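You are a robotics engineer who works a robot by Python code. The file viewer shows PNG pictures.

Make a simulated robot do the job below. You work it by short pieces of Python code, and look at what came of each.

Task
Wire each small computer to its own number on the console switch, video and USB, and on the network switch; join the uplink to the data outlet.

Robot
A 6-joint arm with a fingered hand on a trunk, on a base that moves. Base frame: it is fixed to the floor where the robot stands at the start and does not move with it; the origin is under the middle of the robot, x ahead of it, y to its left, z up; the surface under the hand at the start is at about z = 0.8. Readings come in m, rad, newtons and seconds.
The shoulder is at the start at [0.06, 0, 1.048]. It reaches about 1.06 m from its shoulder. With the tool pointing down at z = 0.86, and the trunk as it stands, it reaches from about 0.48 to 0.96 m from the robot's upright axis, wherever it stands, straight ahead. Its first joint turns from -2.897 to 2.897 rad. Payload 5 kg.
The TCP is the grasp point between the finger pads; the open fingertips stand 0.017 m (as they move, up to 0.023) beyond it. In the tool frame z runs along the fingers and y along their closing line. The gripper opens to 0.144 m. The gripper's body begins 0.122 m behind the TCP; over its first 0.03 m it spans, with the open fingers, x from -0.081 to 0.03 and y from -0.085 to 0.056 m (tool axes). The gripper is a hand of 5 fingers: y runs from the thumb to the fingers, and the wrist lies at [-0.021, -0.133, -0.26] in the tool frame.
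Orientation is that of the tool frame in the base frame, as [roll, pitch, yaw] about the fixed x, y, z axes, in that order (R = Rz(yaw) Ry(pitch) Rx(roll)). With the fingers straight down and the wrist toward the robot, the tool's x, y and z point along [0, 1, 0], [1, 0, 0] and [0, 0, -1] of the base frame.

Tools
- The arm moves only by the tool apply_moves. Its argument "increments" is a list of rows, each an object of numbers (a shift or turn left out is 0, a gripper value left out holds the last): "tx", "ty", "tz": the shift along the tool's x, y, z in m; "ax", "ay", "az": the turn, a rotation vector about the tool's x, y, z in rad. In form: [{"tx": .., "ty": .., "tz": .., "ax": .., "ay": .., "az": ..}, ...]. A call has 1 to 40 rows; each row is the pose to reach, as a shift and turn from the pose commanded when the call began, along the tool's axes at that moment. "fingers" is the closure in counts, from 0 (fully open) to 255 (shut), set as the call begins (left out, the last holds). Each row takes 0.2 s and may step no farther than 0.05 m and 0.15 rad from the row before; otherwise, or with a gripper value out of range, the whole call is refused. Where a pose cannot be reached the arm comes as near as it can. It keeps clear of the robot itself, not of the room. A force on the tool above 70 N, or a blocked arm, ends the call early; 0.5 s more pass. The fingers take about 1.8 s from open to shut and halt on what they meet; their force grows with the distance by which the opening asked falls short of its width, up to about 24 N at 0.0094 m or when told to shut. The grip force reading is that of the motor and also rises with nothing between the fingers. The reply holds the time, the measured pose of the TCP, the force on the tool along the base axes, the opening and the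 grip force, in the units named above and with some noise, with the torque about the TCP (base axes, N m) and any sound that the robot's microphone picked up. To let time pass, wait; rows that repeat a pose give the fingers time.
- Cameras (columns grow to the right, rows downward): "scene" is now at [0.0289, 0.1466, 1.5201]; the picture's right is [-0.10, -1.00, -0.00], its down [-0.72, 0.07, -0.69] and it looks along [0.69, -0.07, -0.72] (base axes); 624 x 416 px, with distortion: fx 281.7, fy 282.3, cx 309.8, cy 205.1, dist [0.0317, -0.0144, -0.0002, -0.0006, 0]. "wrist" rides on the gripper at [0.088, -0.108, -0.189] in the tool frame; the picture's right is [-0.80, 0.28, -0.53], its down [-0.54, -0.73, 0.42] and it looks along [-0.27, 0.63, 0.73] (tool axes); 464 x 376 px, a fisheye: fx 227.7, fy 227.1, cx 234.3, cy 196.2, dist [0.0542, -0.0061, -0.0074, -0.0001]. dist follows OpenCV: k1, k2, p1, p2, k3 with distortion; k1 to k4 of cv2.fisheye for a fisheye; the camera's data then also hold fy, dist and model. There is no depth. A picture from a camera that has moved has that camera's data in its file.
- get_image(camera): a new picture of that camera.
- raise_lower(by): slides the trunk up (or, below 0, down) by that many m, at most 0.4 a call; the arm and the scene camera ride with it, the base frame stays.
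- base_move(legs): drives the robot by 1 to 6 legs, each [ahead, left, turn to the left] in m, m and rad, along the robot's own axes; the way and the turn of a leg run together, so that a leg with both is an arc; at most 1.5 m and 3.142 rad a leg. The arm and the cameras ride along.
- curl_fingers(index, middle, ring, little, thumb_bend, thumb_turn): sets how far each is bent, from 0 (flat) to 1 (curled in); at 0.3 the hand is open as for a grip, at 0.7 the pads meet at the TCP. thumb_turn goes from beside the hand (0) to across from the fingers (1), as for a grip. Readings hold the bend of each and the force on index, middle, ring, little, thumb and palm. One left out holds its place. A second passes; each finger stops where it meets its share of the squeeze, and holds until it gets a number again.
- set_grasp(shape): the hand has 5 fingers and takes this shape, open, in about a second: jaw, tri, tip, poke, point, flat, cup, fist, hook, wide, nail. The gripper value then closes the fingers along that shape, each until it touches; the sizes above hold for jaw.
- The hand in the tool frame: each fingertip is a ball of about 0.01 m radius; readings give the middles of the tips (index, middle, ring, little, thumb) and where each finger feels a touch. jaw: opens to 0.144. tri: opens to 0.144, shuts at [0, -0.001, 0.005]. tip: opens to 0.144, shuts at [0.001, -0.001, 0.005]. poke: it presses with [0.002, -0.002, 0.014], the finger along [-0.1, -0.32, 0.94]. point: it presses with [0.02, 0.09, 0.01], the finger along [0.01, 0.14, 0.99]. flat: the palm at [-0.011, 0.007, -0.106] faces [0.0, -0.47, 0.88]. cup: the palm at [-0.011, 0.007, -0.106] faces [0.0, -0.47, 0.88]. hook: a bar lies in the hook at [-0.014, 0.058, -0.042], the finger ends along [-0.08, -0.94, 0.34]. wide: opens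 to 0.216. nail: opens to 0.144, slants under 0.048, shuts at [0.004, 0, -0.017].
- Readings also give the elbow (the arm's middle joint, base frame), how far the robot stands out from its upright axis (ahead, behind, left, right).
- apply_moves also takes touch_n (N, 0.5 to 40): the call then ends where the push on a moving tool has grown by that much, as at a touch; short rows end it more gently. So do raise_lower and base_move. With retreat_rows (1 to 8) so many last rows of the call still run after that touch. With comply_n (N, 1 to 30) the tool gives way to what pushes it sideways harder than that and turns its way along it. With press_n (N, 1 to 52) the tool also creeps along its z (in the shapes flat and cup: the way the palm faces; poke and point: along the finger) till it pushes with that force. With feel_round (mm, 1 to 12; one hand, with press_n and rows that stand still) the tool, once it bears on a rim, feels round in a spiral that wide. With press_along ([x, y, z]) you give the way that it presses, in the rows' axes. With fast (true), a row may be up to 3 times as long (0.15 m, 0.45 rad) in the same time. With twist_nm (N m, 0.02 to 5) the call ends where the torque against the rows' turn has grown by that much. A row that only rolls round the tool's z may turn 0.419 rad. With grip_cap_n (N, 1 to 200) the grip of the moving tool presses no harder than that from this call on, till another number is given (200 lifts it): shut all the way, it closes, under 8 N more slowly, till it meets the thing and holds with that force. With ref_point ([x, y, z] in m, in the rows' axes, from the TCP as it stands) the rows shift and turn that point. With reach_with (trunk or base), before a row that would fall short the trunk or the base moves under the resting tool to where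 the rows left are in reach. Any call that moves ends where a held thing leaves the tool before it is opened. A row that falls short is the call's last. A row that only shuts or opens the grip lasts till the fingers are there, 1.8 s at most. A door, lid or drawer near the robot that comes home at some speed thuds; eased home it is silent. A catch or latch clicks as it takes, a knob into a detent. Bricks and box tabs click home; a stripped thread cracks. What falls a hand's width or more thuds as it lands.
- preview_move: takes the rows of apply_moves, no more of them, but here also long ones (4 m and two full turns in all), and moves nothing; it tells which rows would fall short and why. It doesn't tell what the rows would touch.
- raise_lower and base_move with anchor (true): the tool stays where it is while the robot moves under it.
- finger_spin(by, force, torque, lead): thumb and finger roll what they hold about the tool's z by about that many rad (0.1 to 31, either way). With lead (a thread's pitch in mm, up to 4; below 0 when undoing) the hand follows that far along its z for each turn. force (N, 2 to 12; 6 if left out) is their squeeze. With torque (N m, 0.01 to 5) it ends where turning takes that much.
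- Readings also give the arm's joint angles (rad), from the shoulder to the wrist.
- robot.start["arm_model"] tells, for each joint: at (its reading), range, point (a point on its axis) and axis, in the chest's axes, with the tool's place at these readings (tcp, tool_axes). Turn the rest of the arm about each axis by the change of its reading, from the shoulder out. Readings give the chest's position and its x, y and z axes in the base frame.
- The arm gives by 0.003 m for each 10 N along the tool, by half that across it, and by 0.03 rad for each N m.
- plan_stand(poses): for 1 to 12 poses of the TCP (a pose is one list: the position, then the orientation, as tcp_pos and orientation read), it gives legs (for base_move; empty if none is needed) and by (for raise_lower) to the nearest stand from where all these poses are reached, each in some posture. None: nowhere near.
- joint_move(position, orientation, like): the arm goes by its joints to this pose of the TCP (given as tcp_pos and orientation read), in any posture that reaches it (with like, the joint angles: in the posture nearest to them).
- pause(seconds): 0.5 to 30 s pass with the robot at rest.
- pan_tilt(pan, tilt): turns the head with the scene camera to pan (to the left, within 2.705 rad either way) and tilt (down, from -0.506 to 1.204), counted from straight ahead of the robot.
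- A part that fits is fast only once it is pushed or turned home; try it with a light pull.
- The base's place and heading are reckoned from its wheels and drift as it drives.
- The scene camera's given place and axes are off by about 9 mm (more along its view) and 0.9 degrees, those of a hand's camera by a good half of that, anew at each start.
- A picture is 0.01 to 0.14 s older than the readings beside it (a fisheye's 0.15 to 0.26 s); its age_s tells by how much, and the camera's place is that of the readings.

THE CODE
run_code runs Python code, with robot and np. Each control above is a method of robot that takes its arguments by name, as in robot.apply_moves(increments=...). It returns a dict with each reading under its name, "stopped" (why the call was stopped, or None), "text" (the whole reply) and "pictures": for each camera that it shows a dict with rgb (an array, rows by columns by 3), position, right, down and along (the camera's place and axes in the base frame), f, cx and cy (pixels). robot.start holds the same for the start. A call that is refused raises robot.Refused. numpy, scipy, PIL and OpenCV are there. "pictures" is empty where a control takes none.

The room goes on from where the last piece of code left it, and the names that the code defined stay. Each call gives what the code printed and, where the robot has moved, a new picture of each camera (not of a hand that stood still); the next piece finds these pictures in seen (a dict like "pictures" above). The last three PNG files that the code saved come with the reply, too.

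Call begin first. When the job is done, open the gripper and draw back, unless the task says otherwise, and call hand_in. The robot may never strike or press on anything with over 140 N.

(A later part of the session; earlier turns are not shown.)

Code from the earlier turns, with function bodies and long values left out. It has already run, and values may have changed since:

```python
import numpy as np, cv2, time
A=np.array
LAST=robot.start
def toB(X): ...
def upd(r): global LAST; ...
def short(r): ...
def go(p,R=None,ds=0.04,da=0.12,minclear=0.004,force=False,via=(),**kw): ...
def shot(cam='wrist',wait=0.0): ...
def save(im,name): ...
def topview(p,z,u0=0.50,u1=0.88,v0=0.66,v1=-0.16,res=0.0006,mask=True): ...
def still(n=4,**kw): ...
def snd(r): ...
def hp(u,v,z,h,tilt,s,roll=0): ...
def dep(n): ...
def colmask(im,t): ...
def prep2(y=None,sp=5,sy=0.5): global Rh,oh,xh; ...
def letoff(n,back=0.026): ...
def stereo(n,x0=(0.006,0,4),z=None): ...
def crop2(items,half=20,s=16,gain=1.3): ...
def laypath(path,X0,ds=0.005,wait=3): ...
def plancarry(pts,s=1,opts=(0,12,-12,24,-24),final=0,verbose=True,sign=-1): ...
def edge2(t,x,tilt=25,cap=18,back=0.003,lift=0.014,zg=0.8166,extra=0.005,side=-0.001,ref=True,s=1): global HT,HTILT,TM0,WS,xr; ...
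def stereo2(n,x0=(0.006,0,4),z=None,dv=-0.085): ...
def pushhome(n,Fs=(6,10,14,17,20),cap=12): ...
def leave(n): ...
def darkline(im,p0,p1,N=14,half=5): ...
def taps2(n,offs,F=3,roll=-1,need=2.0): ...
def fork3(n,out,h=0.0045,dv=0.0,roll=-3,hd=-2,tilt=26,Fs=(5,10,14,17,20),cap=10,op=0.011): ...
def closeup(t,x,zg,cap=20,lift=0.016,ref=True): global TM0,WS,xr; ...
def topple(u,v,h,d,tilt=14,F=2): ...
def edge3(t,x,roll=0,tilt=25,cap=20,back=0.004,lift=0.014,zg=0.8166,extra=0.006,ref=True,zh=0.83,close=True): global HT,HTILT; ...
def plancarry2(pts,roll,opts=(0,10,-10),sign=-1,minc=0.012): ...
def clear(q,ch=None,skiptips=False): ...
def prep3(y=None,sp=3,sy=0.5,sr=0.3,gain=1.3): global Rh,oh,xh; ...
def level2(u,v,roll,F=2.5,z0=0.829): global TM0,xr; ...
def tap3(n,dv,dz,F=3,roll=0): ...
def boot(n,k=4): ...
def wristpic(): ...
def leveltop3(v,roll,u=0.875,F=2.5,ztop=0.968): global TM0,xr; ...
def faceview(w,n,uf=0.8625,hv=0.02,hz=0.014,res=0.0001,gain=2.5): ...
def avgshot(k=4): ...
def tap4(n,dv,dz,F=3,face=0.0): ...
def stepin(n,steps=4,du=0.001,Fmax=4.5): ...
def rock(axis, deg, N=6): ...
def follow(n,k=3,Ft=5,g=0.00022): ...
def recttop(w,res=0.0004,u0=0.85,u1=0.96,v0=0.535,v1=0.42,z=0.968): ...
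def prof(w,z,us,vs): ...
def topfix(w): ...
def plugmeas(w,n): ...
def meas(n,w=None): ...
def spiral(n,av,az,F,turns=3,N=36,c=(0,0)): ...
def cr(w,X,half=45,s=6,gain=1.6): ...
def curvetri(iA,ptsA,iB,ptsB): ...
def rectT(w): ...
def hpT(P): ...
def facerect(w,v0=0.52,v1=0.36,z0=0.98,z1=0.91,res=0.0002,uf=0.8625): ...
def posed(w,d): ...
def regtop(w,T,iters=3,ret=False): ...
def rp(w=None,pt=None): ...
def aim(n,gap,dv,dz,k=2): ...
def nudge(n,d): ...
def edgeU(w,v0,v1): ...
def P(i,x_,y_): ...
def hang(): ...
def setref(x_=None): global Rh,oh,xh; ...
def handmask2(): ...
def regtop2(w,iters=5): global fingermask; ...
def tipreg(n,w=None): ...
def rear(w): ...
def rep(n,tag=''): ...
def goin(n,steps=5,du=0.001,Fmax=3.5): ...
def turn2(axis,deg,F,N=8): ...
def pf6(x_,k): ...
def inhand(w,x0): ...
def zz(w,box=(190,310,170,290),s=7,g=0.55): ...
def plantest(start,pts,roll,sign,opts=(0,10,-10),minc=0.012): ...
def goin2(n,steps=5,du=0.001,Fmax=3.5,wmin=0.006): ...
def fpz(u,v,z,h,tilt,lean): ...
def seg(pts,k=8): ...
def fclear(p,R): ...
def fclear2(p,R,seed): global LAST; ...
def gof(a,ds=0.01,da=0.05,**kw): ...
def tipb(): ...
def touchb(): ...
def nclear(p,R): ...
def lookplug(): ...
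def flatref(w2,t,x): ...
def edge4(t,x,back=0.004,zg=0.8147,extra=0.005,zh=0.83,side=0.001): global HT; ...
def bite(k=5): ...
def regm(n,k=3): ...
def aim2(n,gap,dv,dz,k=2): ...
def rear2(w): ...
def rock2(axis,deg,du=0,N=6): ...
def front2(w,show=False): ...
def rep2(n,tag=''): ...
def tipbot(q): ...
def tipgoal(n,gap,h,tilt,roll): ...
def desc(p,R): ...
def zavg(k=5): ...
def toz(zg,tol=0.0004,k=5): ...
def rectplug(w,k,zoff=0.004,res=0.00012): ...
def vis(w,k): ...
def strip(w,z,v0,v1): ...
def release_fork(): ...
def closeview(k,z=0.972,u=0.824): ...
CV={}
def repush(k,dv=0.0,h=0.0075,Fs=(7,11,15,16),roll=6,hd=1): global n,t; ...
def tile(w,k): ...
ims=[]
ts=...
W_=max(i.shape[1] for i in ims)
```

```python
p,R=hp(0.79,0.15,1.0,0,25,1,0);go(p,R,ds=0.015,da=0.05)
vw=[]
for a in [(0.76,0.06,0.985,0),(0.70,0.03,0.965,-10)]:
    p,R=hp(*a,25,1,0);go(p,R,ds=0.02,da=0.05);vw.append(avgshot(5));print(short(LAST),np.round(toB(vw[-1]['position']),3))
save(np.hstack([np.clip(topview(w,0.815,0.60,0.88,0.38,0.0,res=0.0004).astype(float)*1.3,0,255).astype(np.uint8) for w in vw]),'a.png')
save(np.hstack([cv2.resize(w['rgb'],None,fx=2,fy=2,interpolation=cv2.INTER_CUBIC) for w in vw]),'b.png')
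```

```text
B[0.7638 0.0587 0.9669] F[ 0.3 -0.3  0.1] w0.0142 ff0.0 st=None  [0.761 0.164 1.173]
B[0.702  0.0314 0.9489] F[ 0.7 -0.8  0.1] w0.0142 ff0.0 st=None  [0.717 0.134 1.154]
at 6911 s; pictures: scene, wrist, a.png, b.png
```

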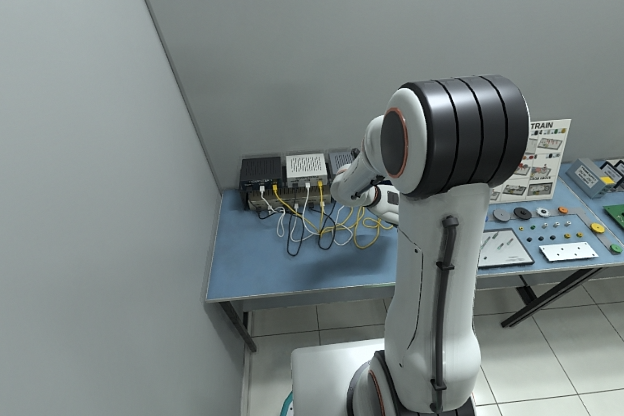

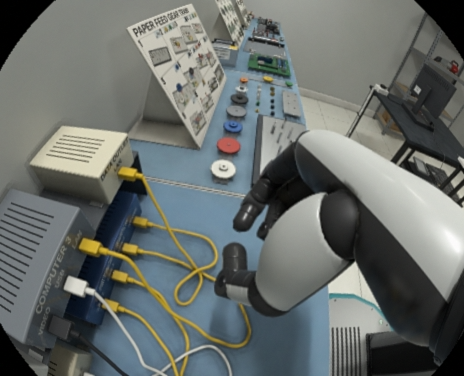

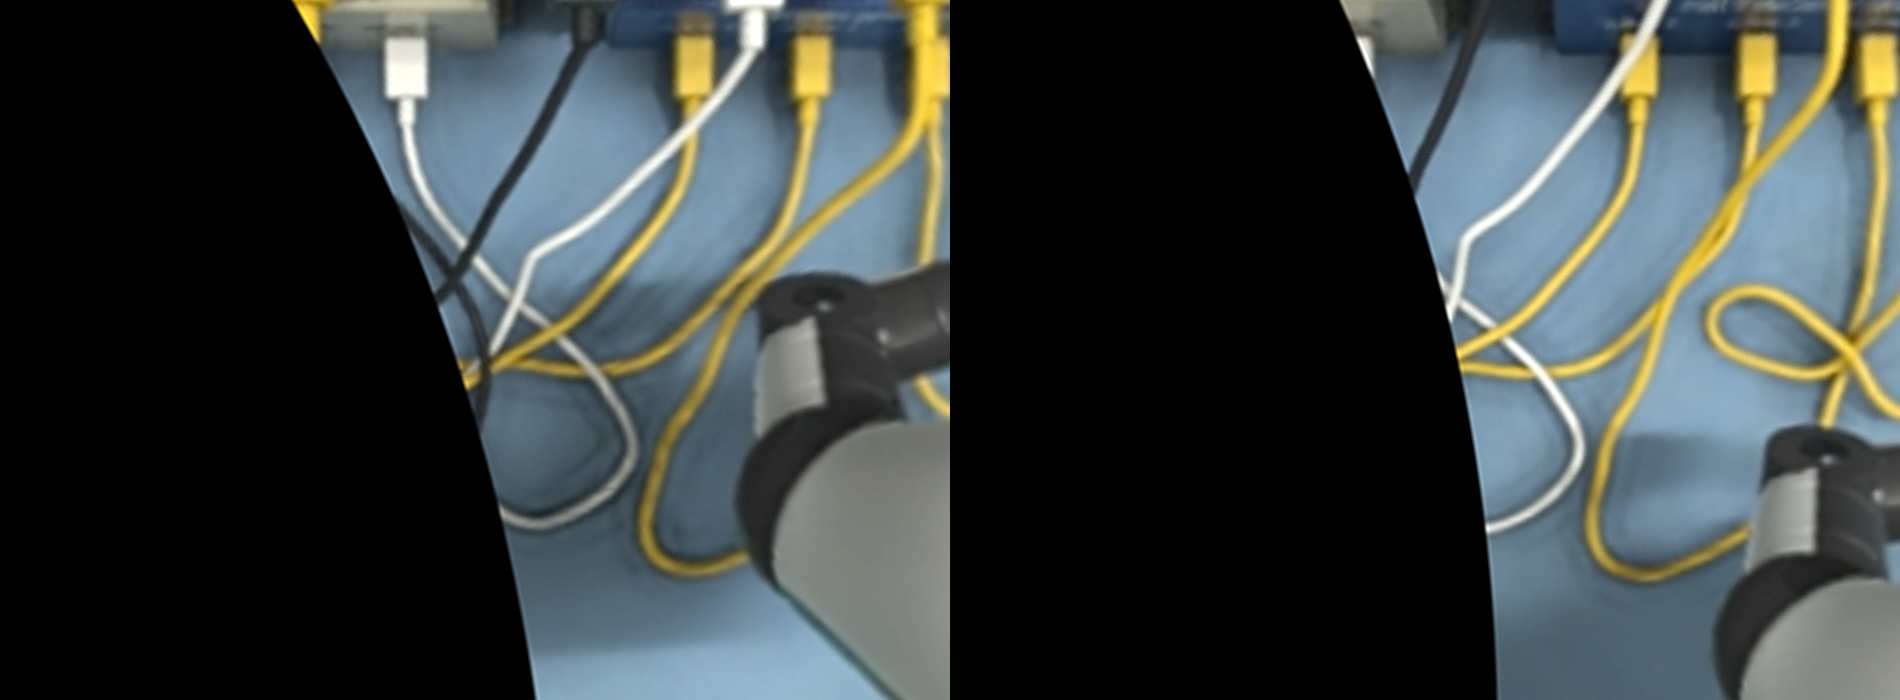

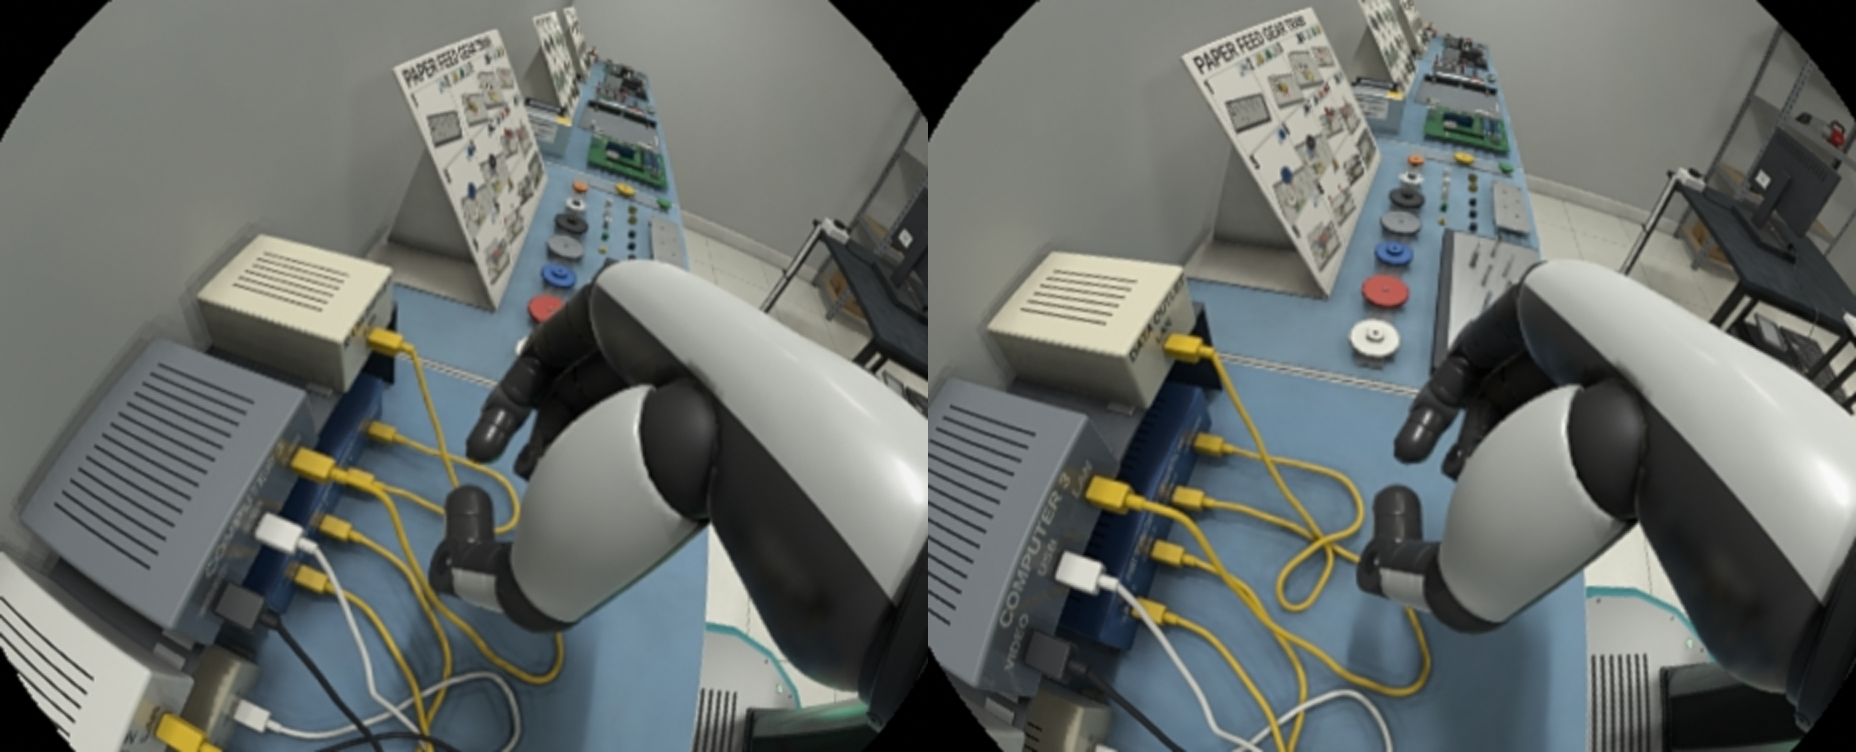

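```python
vw=[]
for a in [(0.66,0.13,0.95,0),(0.635,0.20,0.93,15),(0.63,0.28,0.93,25)]:
    p,R=hp(*a,25,1,0)
    try: go(p,R,ds=0.02,da=0.05)
    except RuntimeError as e: print(e);continue
    vw.append(avgshot(6));print(short(LAST),np.round(toB(vw[-1]['position']),3))
save(np.hstack([np.clip(topview(w,0.82,0.62,0.88,0.36,0.08,res=0.0003).astype(float)*1.3,0,255).astype(np.uint8) for w in vw[:2]]),'a.png')
save(np.hstack([np.clip(cv2.resize(w['rgb'][120:376,20:300],None,fx=3.4,fy=3.4,interpolation=cv2.INTER_CUBIC)*1.25,0,255).astype(np.uint8) for w in vw[1:]]),'b.png')
```

```text
B[0.6643 0.1297 0.9326] F[-0.8 -0.2  0.5] w0.0142 ff0.2 st=None  [0.66  0.235 1.138]
B[0.6401 0.2017 0.9109] F[ 0.5 -0.3  0.2] w0.0142 ff0.0 st=None  [0.609 0.302 1.117]
B[0.6321 0.2792 0.9152] F[ 0.5 -0.8  0.9] w0.0142 ff0.1 st=None  [0.586 0.373 1.121]
at 6925 s; pictures: scene, wrist, a.png, b.png
```

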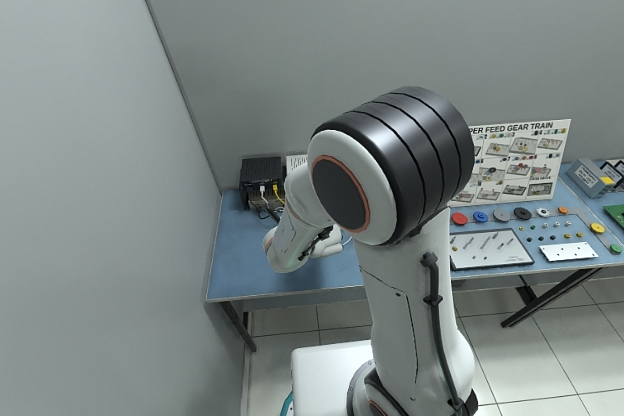

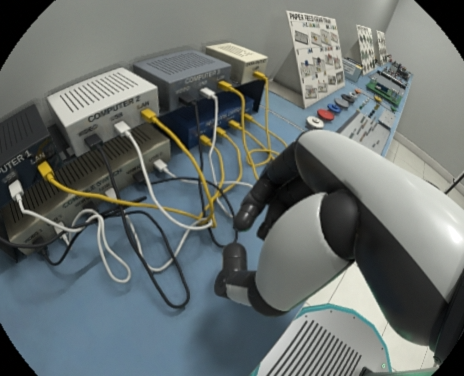

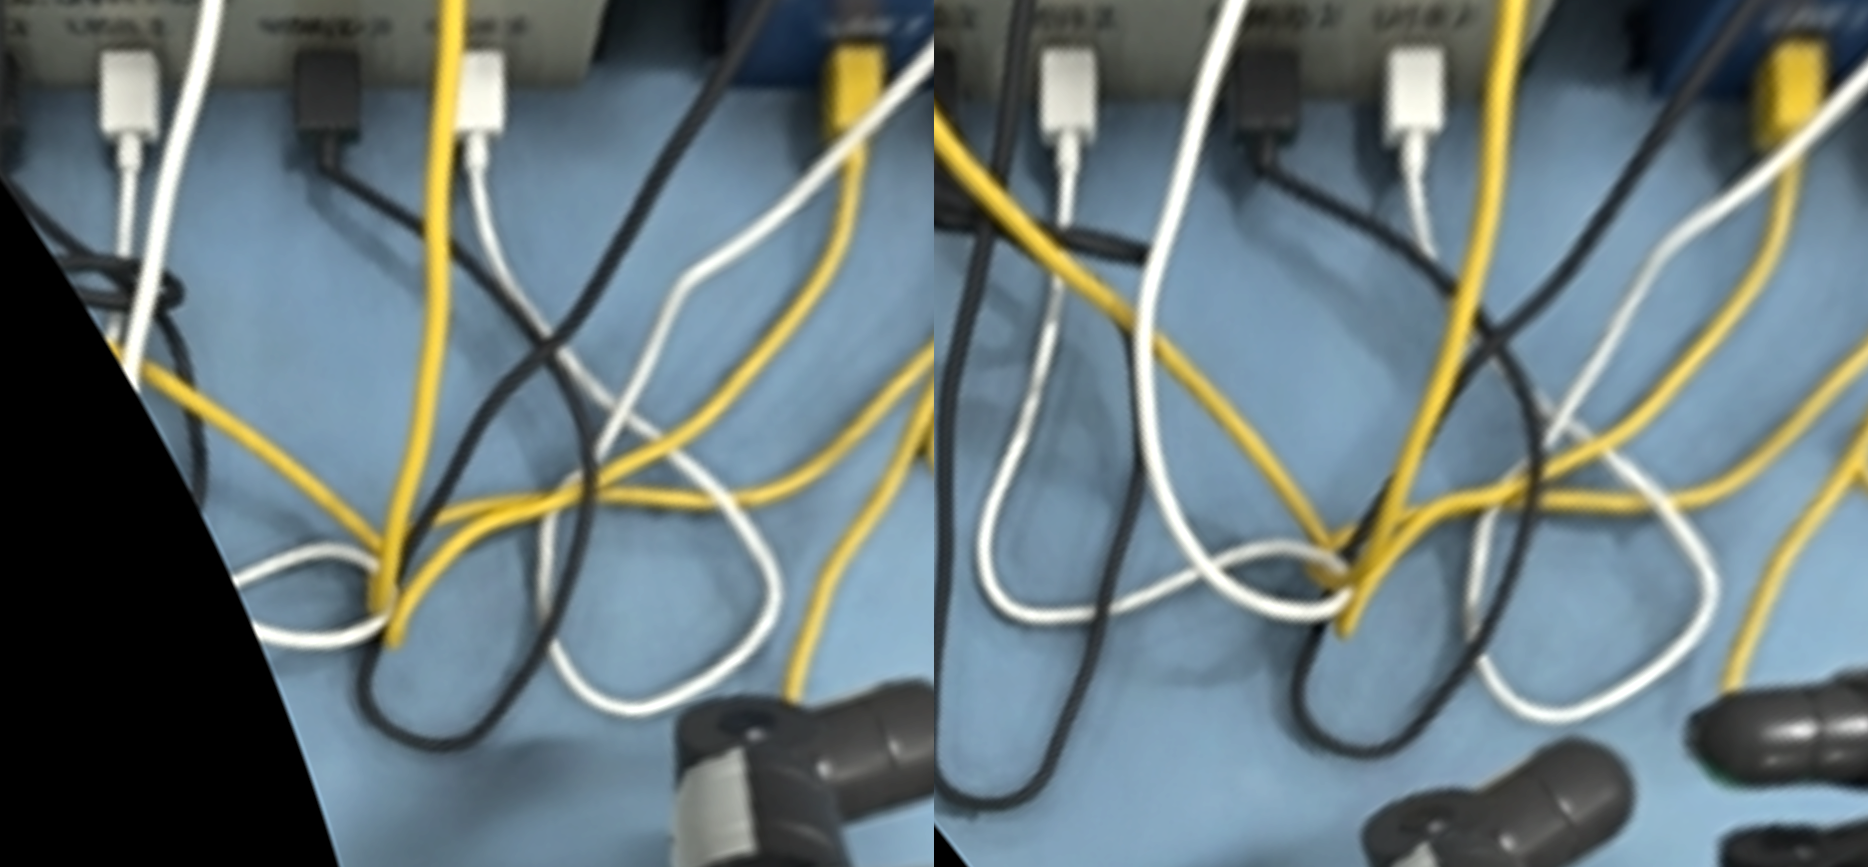

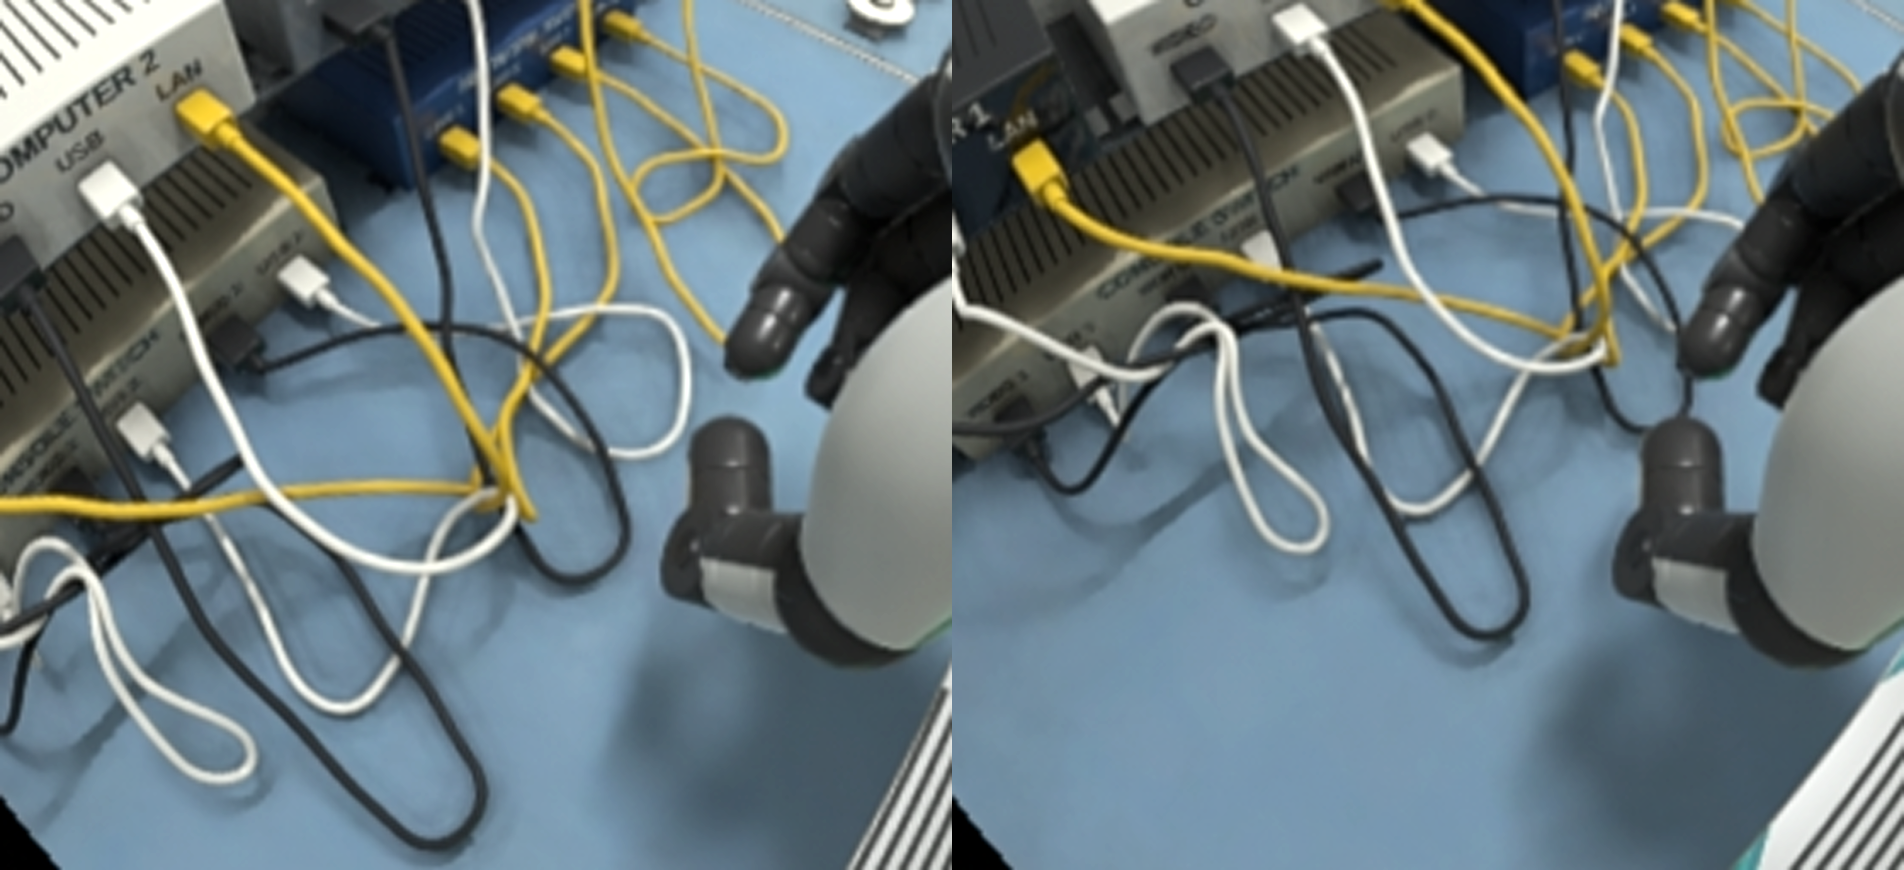

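```python
p,R=hp(0.63,0.25,1.04,10,25,1,0);r=go(p,R,ds=0.02,da=0.05);print(short(r))
r=still(10,fingers=0,grip_cap_n=200);print(short(r))
for a in [(0.62,0.05,1.08,-10),(0.58,-0.12,1.10,-25)]:
    p,R=hp(*a,25,1,0)
    try: r=go(p,R,ds=0.025,da=0.06,minclear=0.04);print(short(r),snd(r))
    except RuntimeError as e: print(e);break
r=upd(robot.pause(seconds=5));print(short(r),snd(r),r['finger forces'],clear(A(r['joint angles'])))
h=np.mean([shot('scene')['rgb'].astype(float) for i in range(6)],0)
save(np.clip(cv2.resize(h[140:270,225:425],None,fx=7,fy=7,interpolation=cv2.INTER_CUBIC)*1.2,0,255).astype(np.uint8),'c.png')
save(np.hstack([robot.start['pictures']['scene']['rgb'],h.astype(np.uint8)]),'a.png')
```

```text
B[0.6343 0.2532 1.0223] F[-0.2 -0.6 -0.3] w0.0142 ff0.1 st=None 
B[0.6344 0.2528 1.0222] F[-0.6 -0.3 -0.2] w0.1391 ff0.0 st=None 
B[0.6241 0.0484 1.0634] F[0.  0.3 0. ] w0.1390 ff0.0 st=None  []
B[ 0.5824 -0.1217  1.0849] F[ 0.4 -0.7  0.2] w0.1390 ff0.0 st=None  []
B[ 0.5804 -0.1218  1.0832] F[-0.7  0.3  0.7] w0.1390 ff0.0 st=None  [] [0.0, 0.1, 0.0, 0.0, 0.1, 0.0] (0.21087639831407873, 'sign', 1)
at 6944 s; pictures: scene, wrist, c.png, a.png
```

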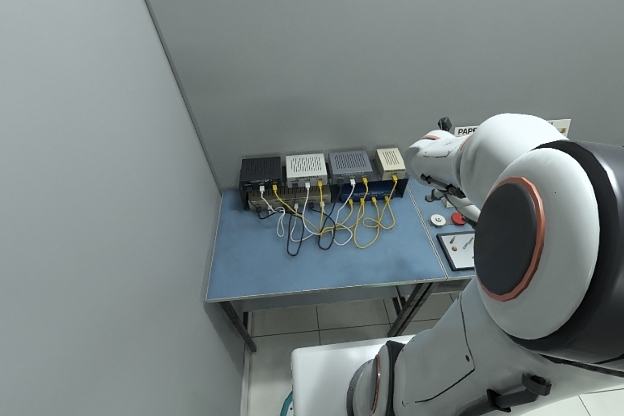

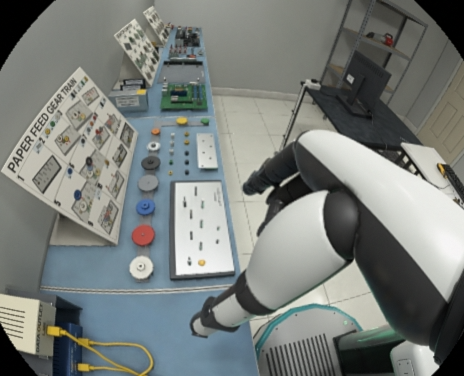

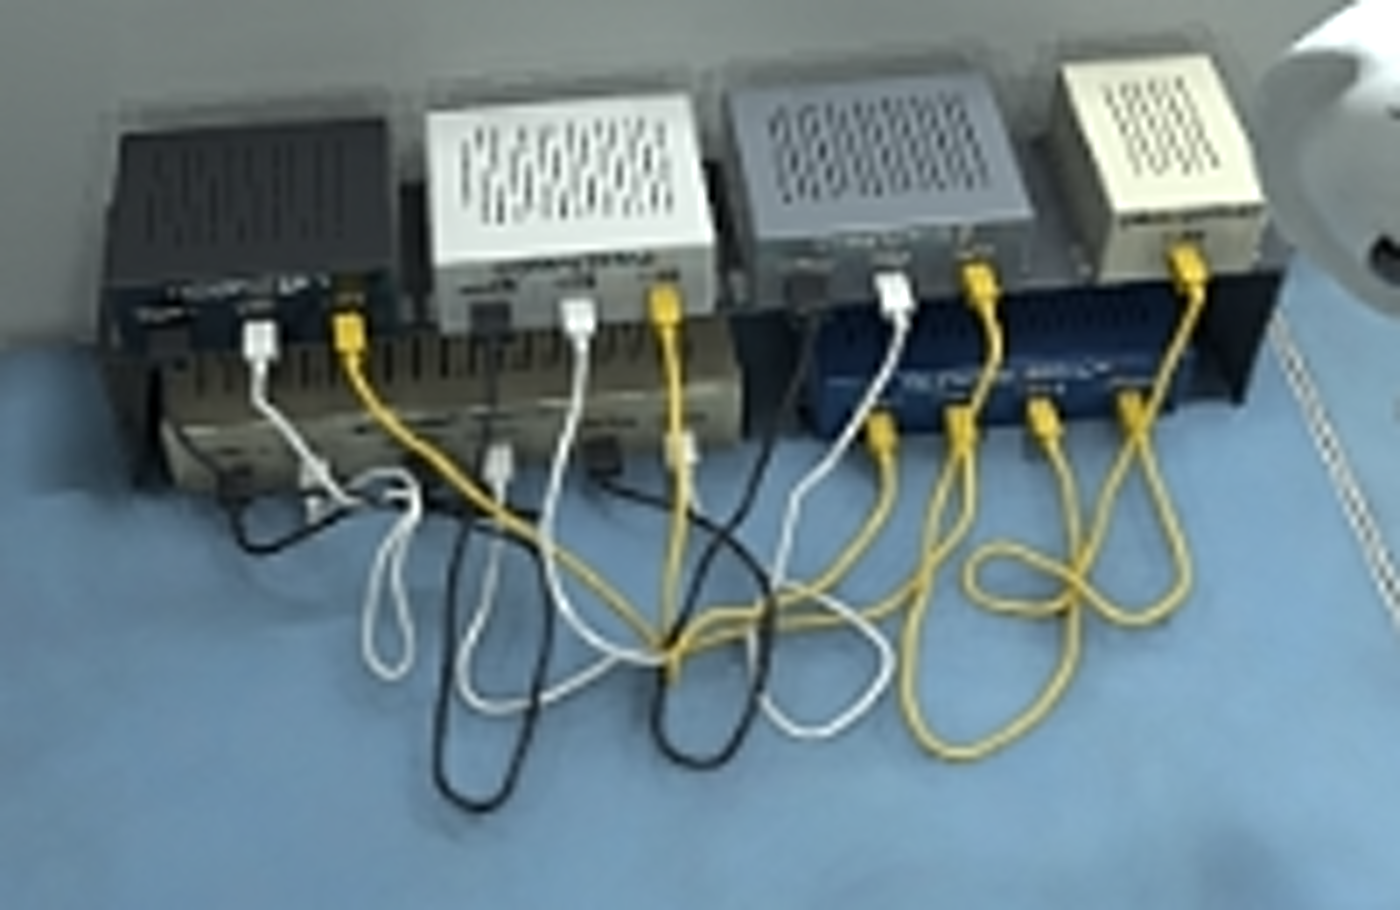

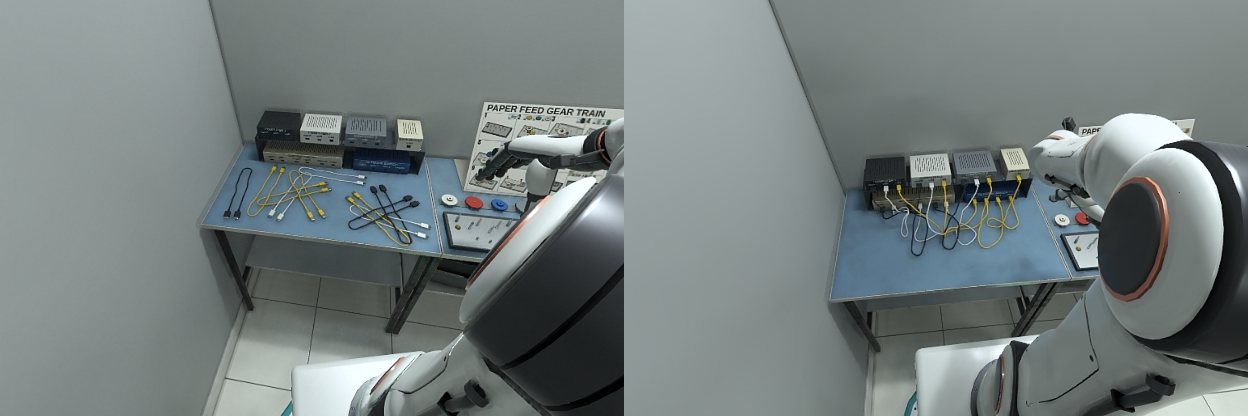

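Request:
hand_in()

```text
Handed in.
```

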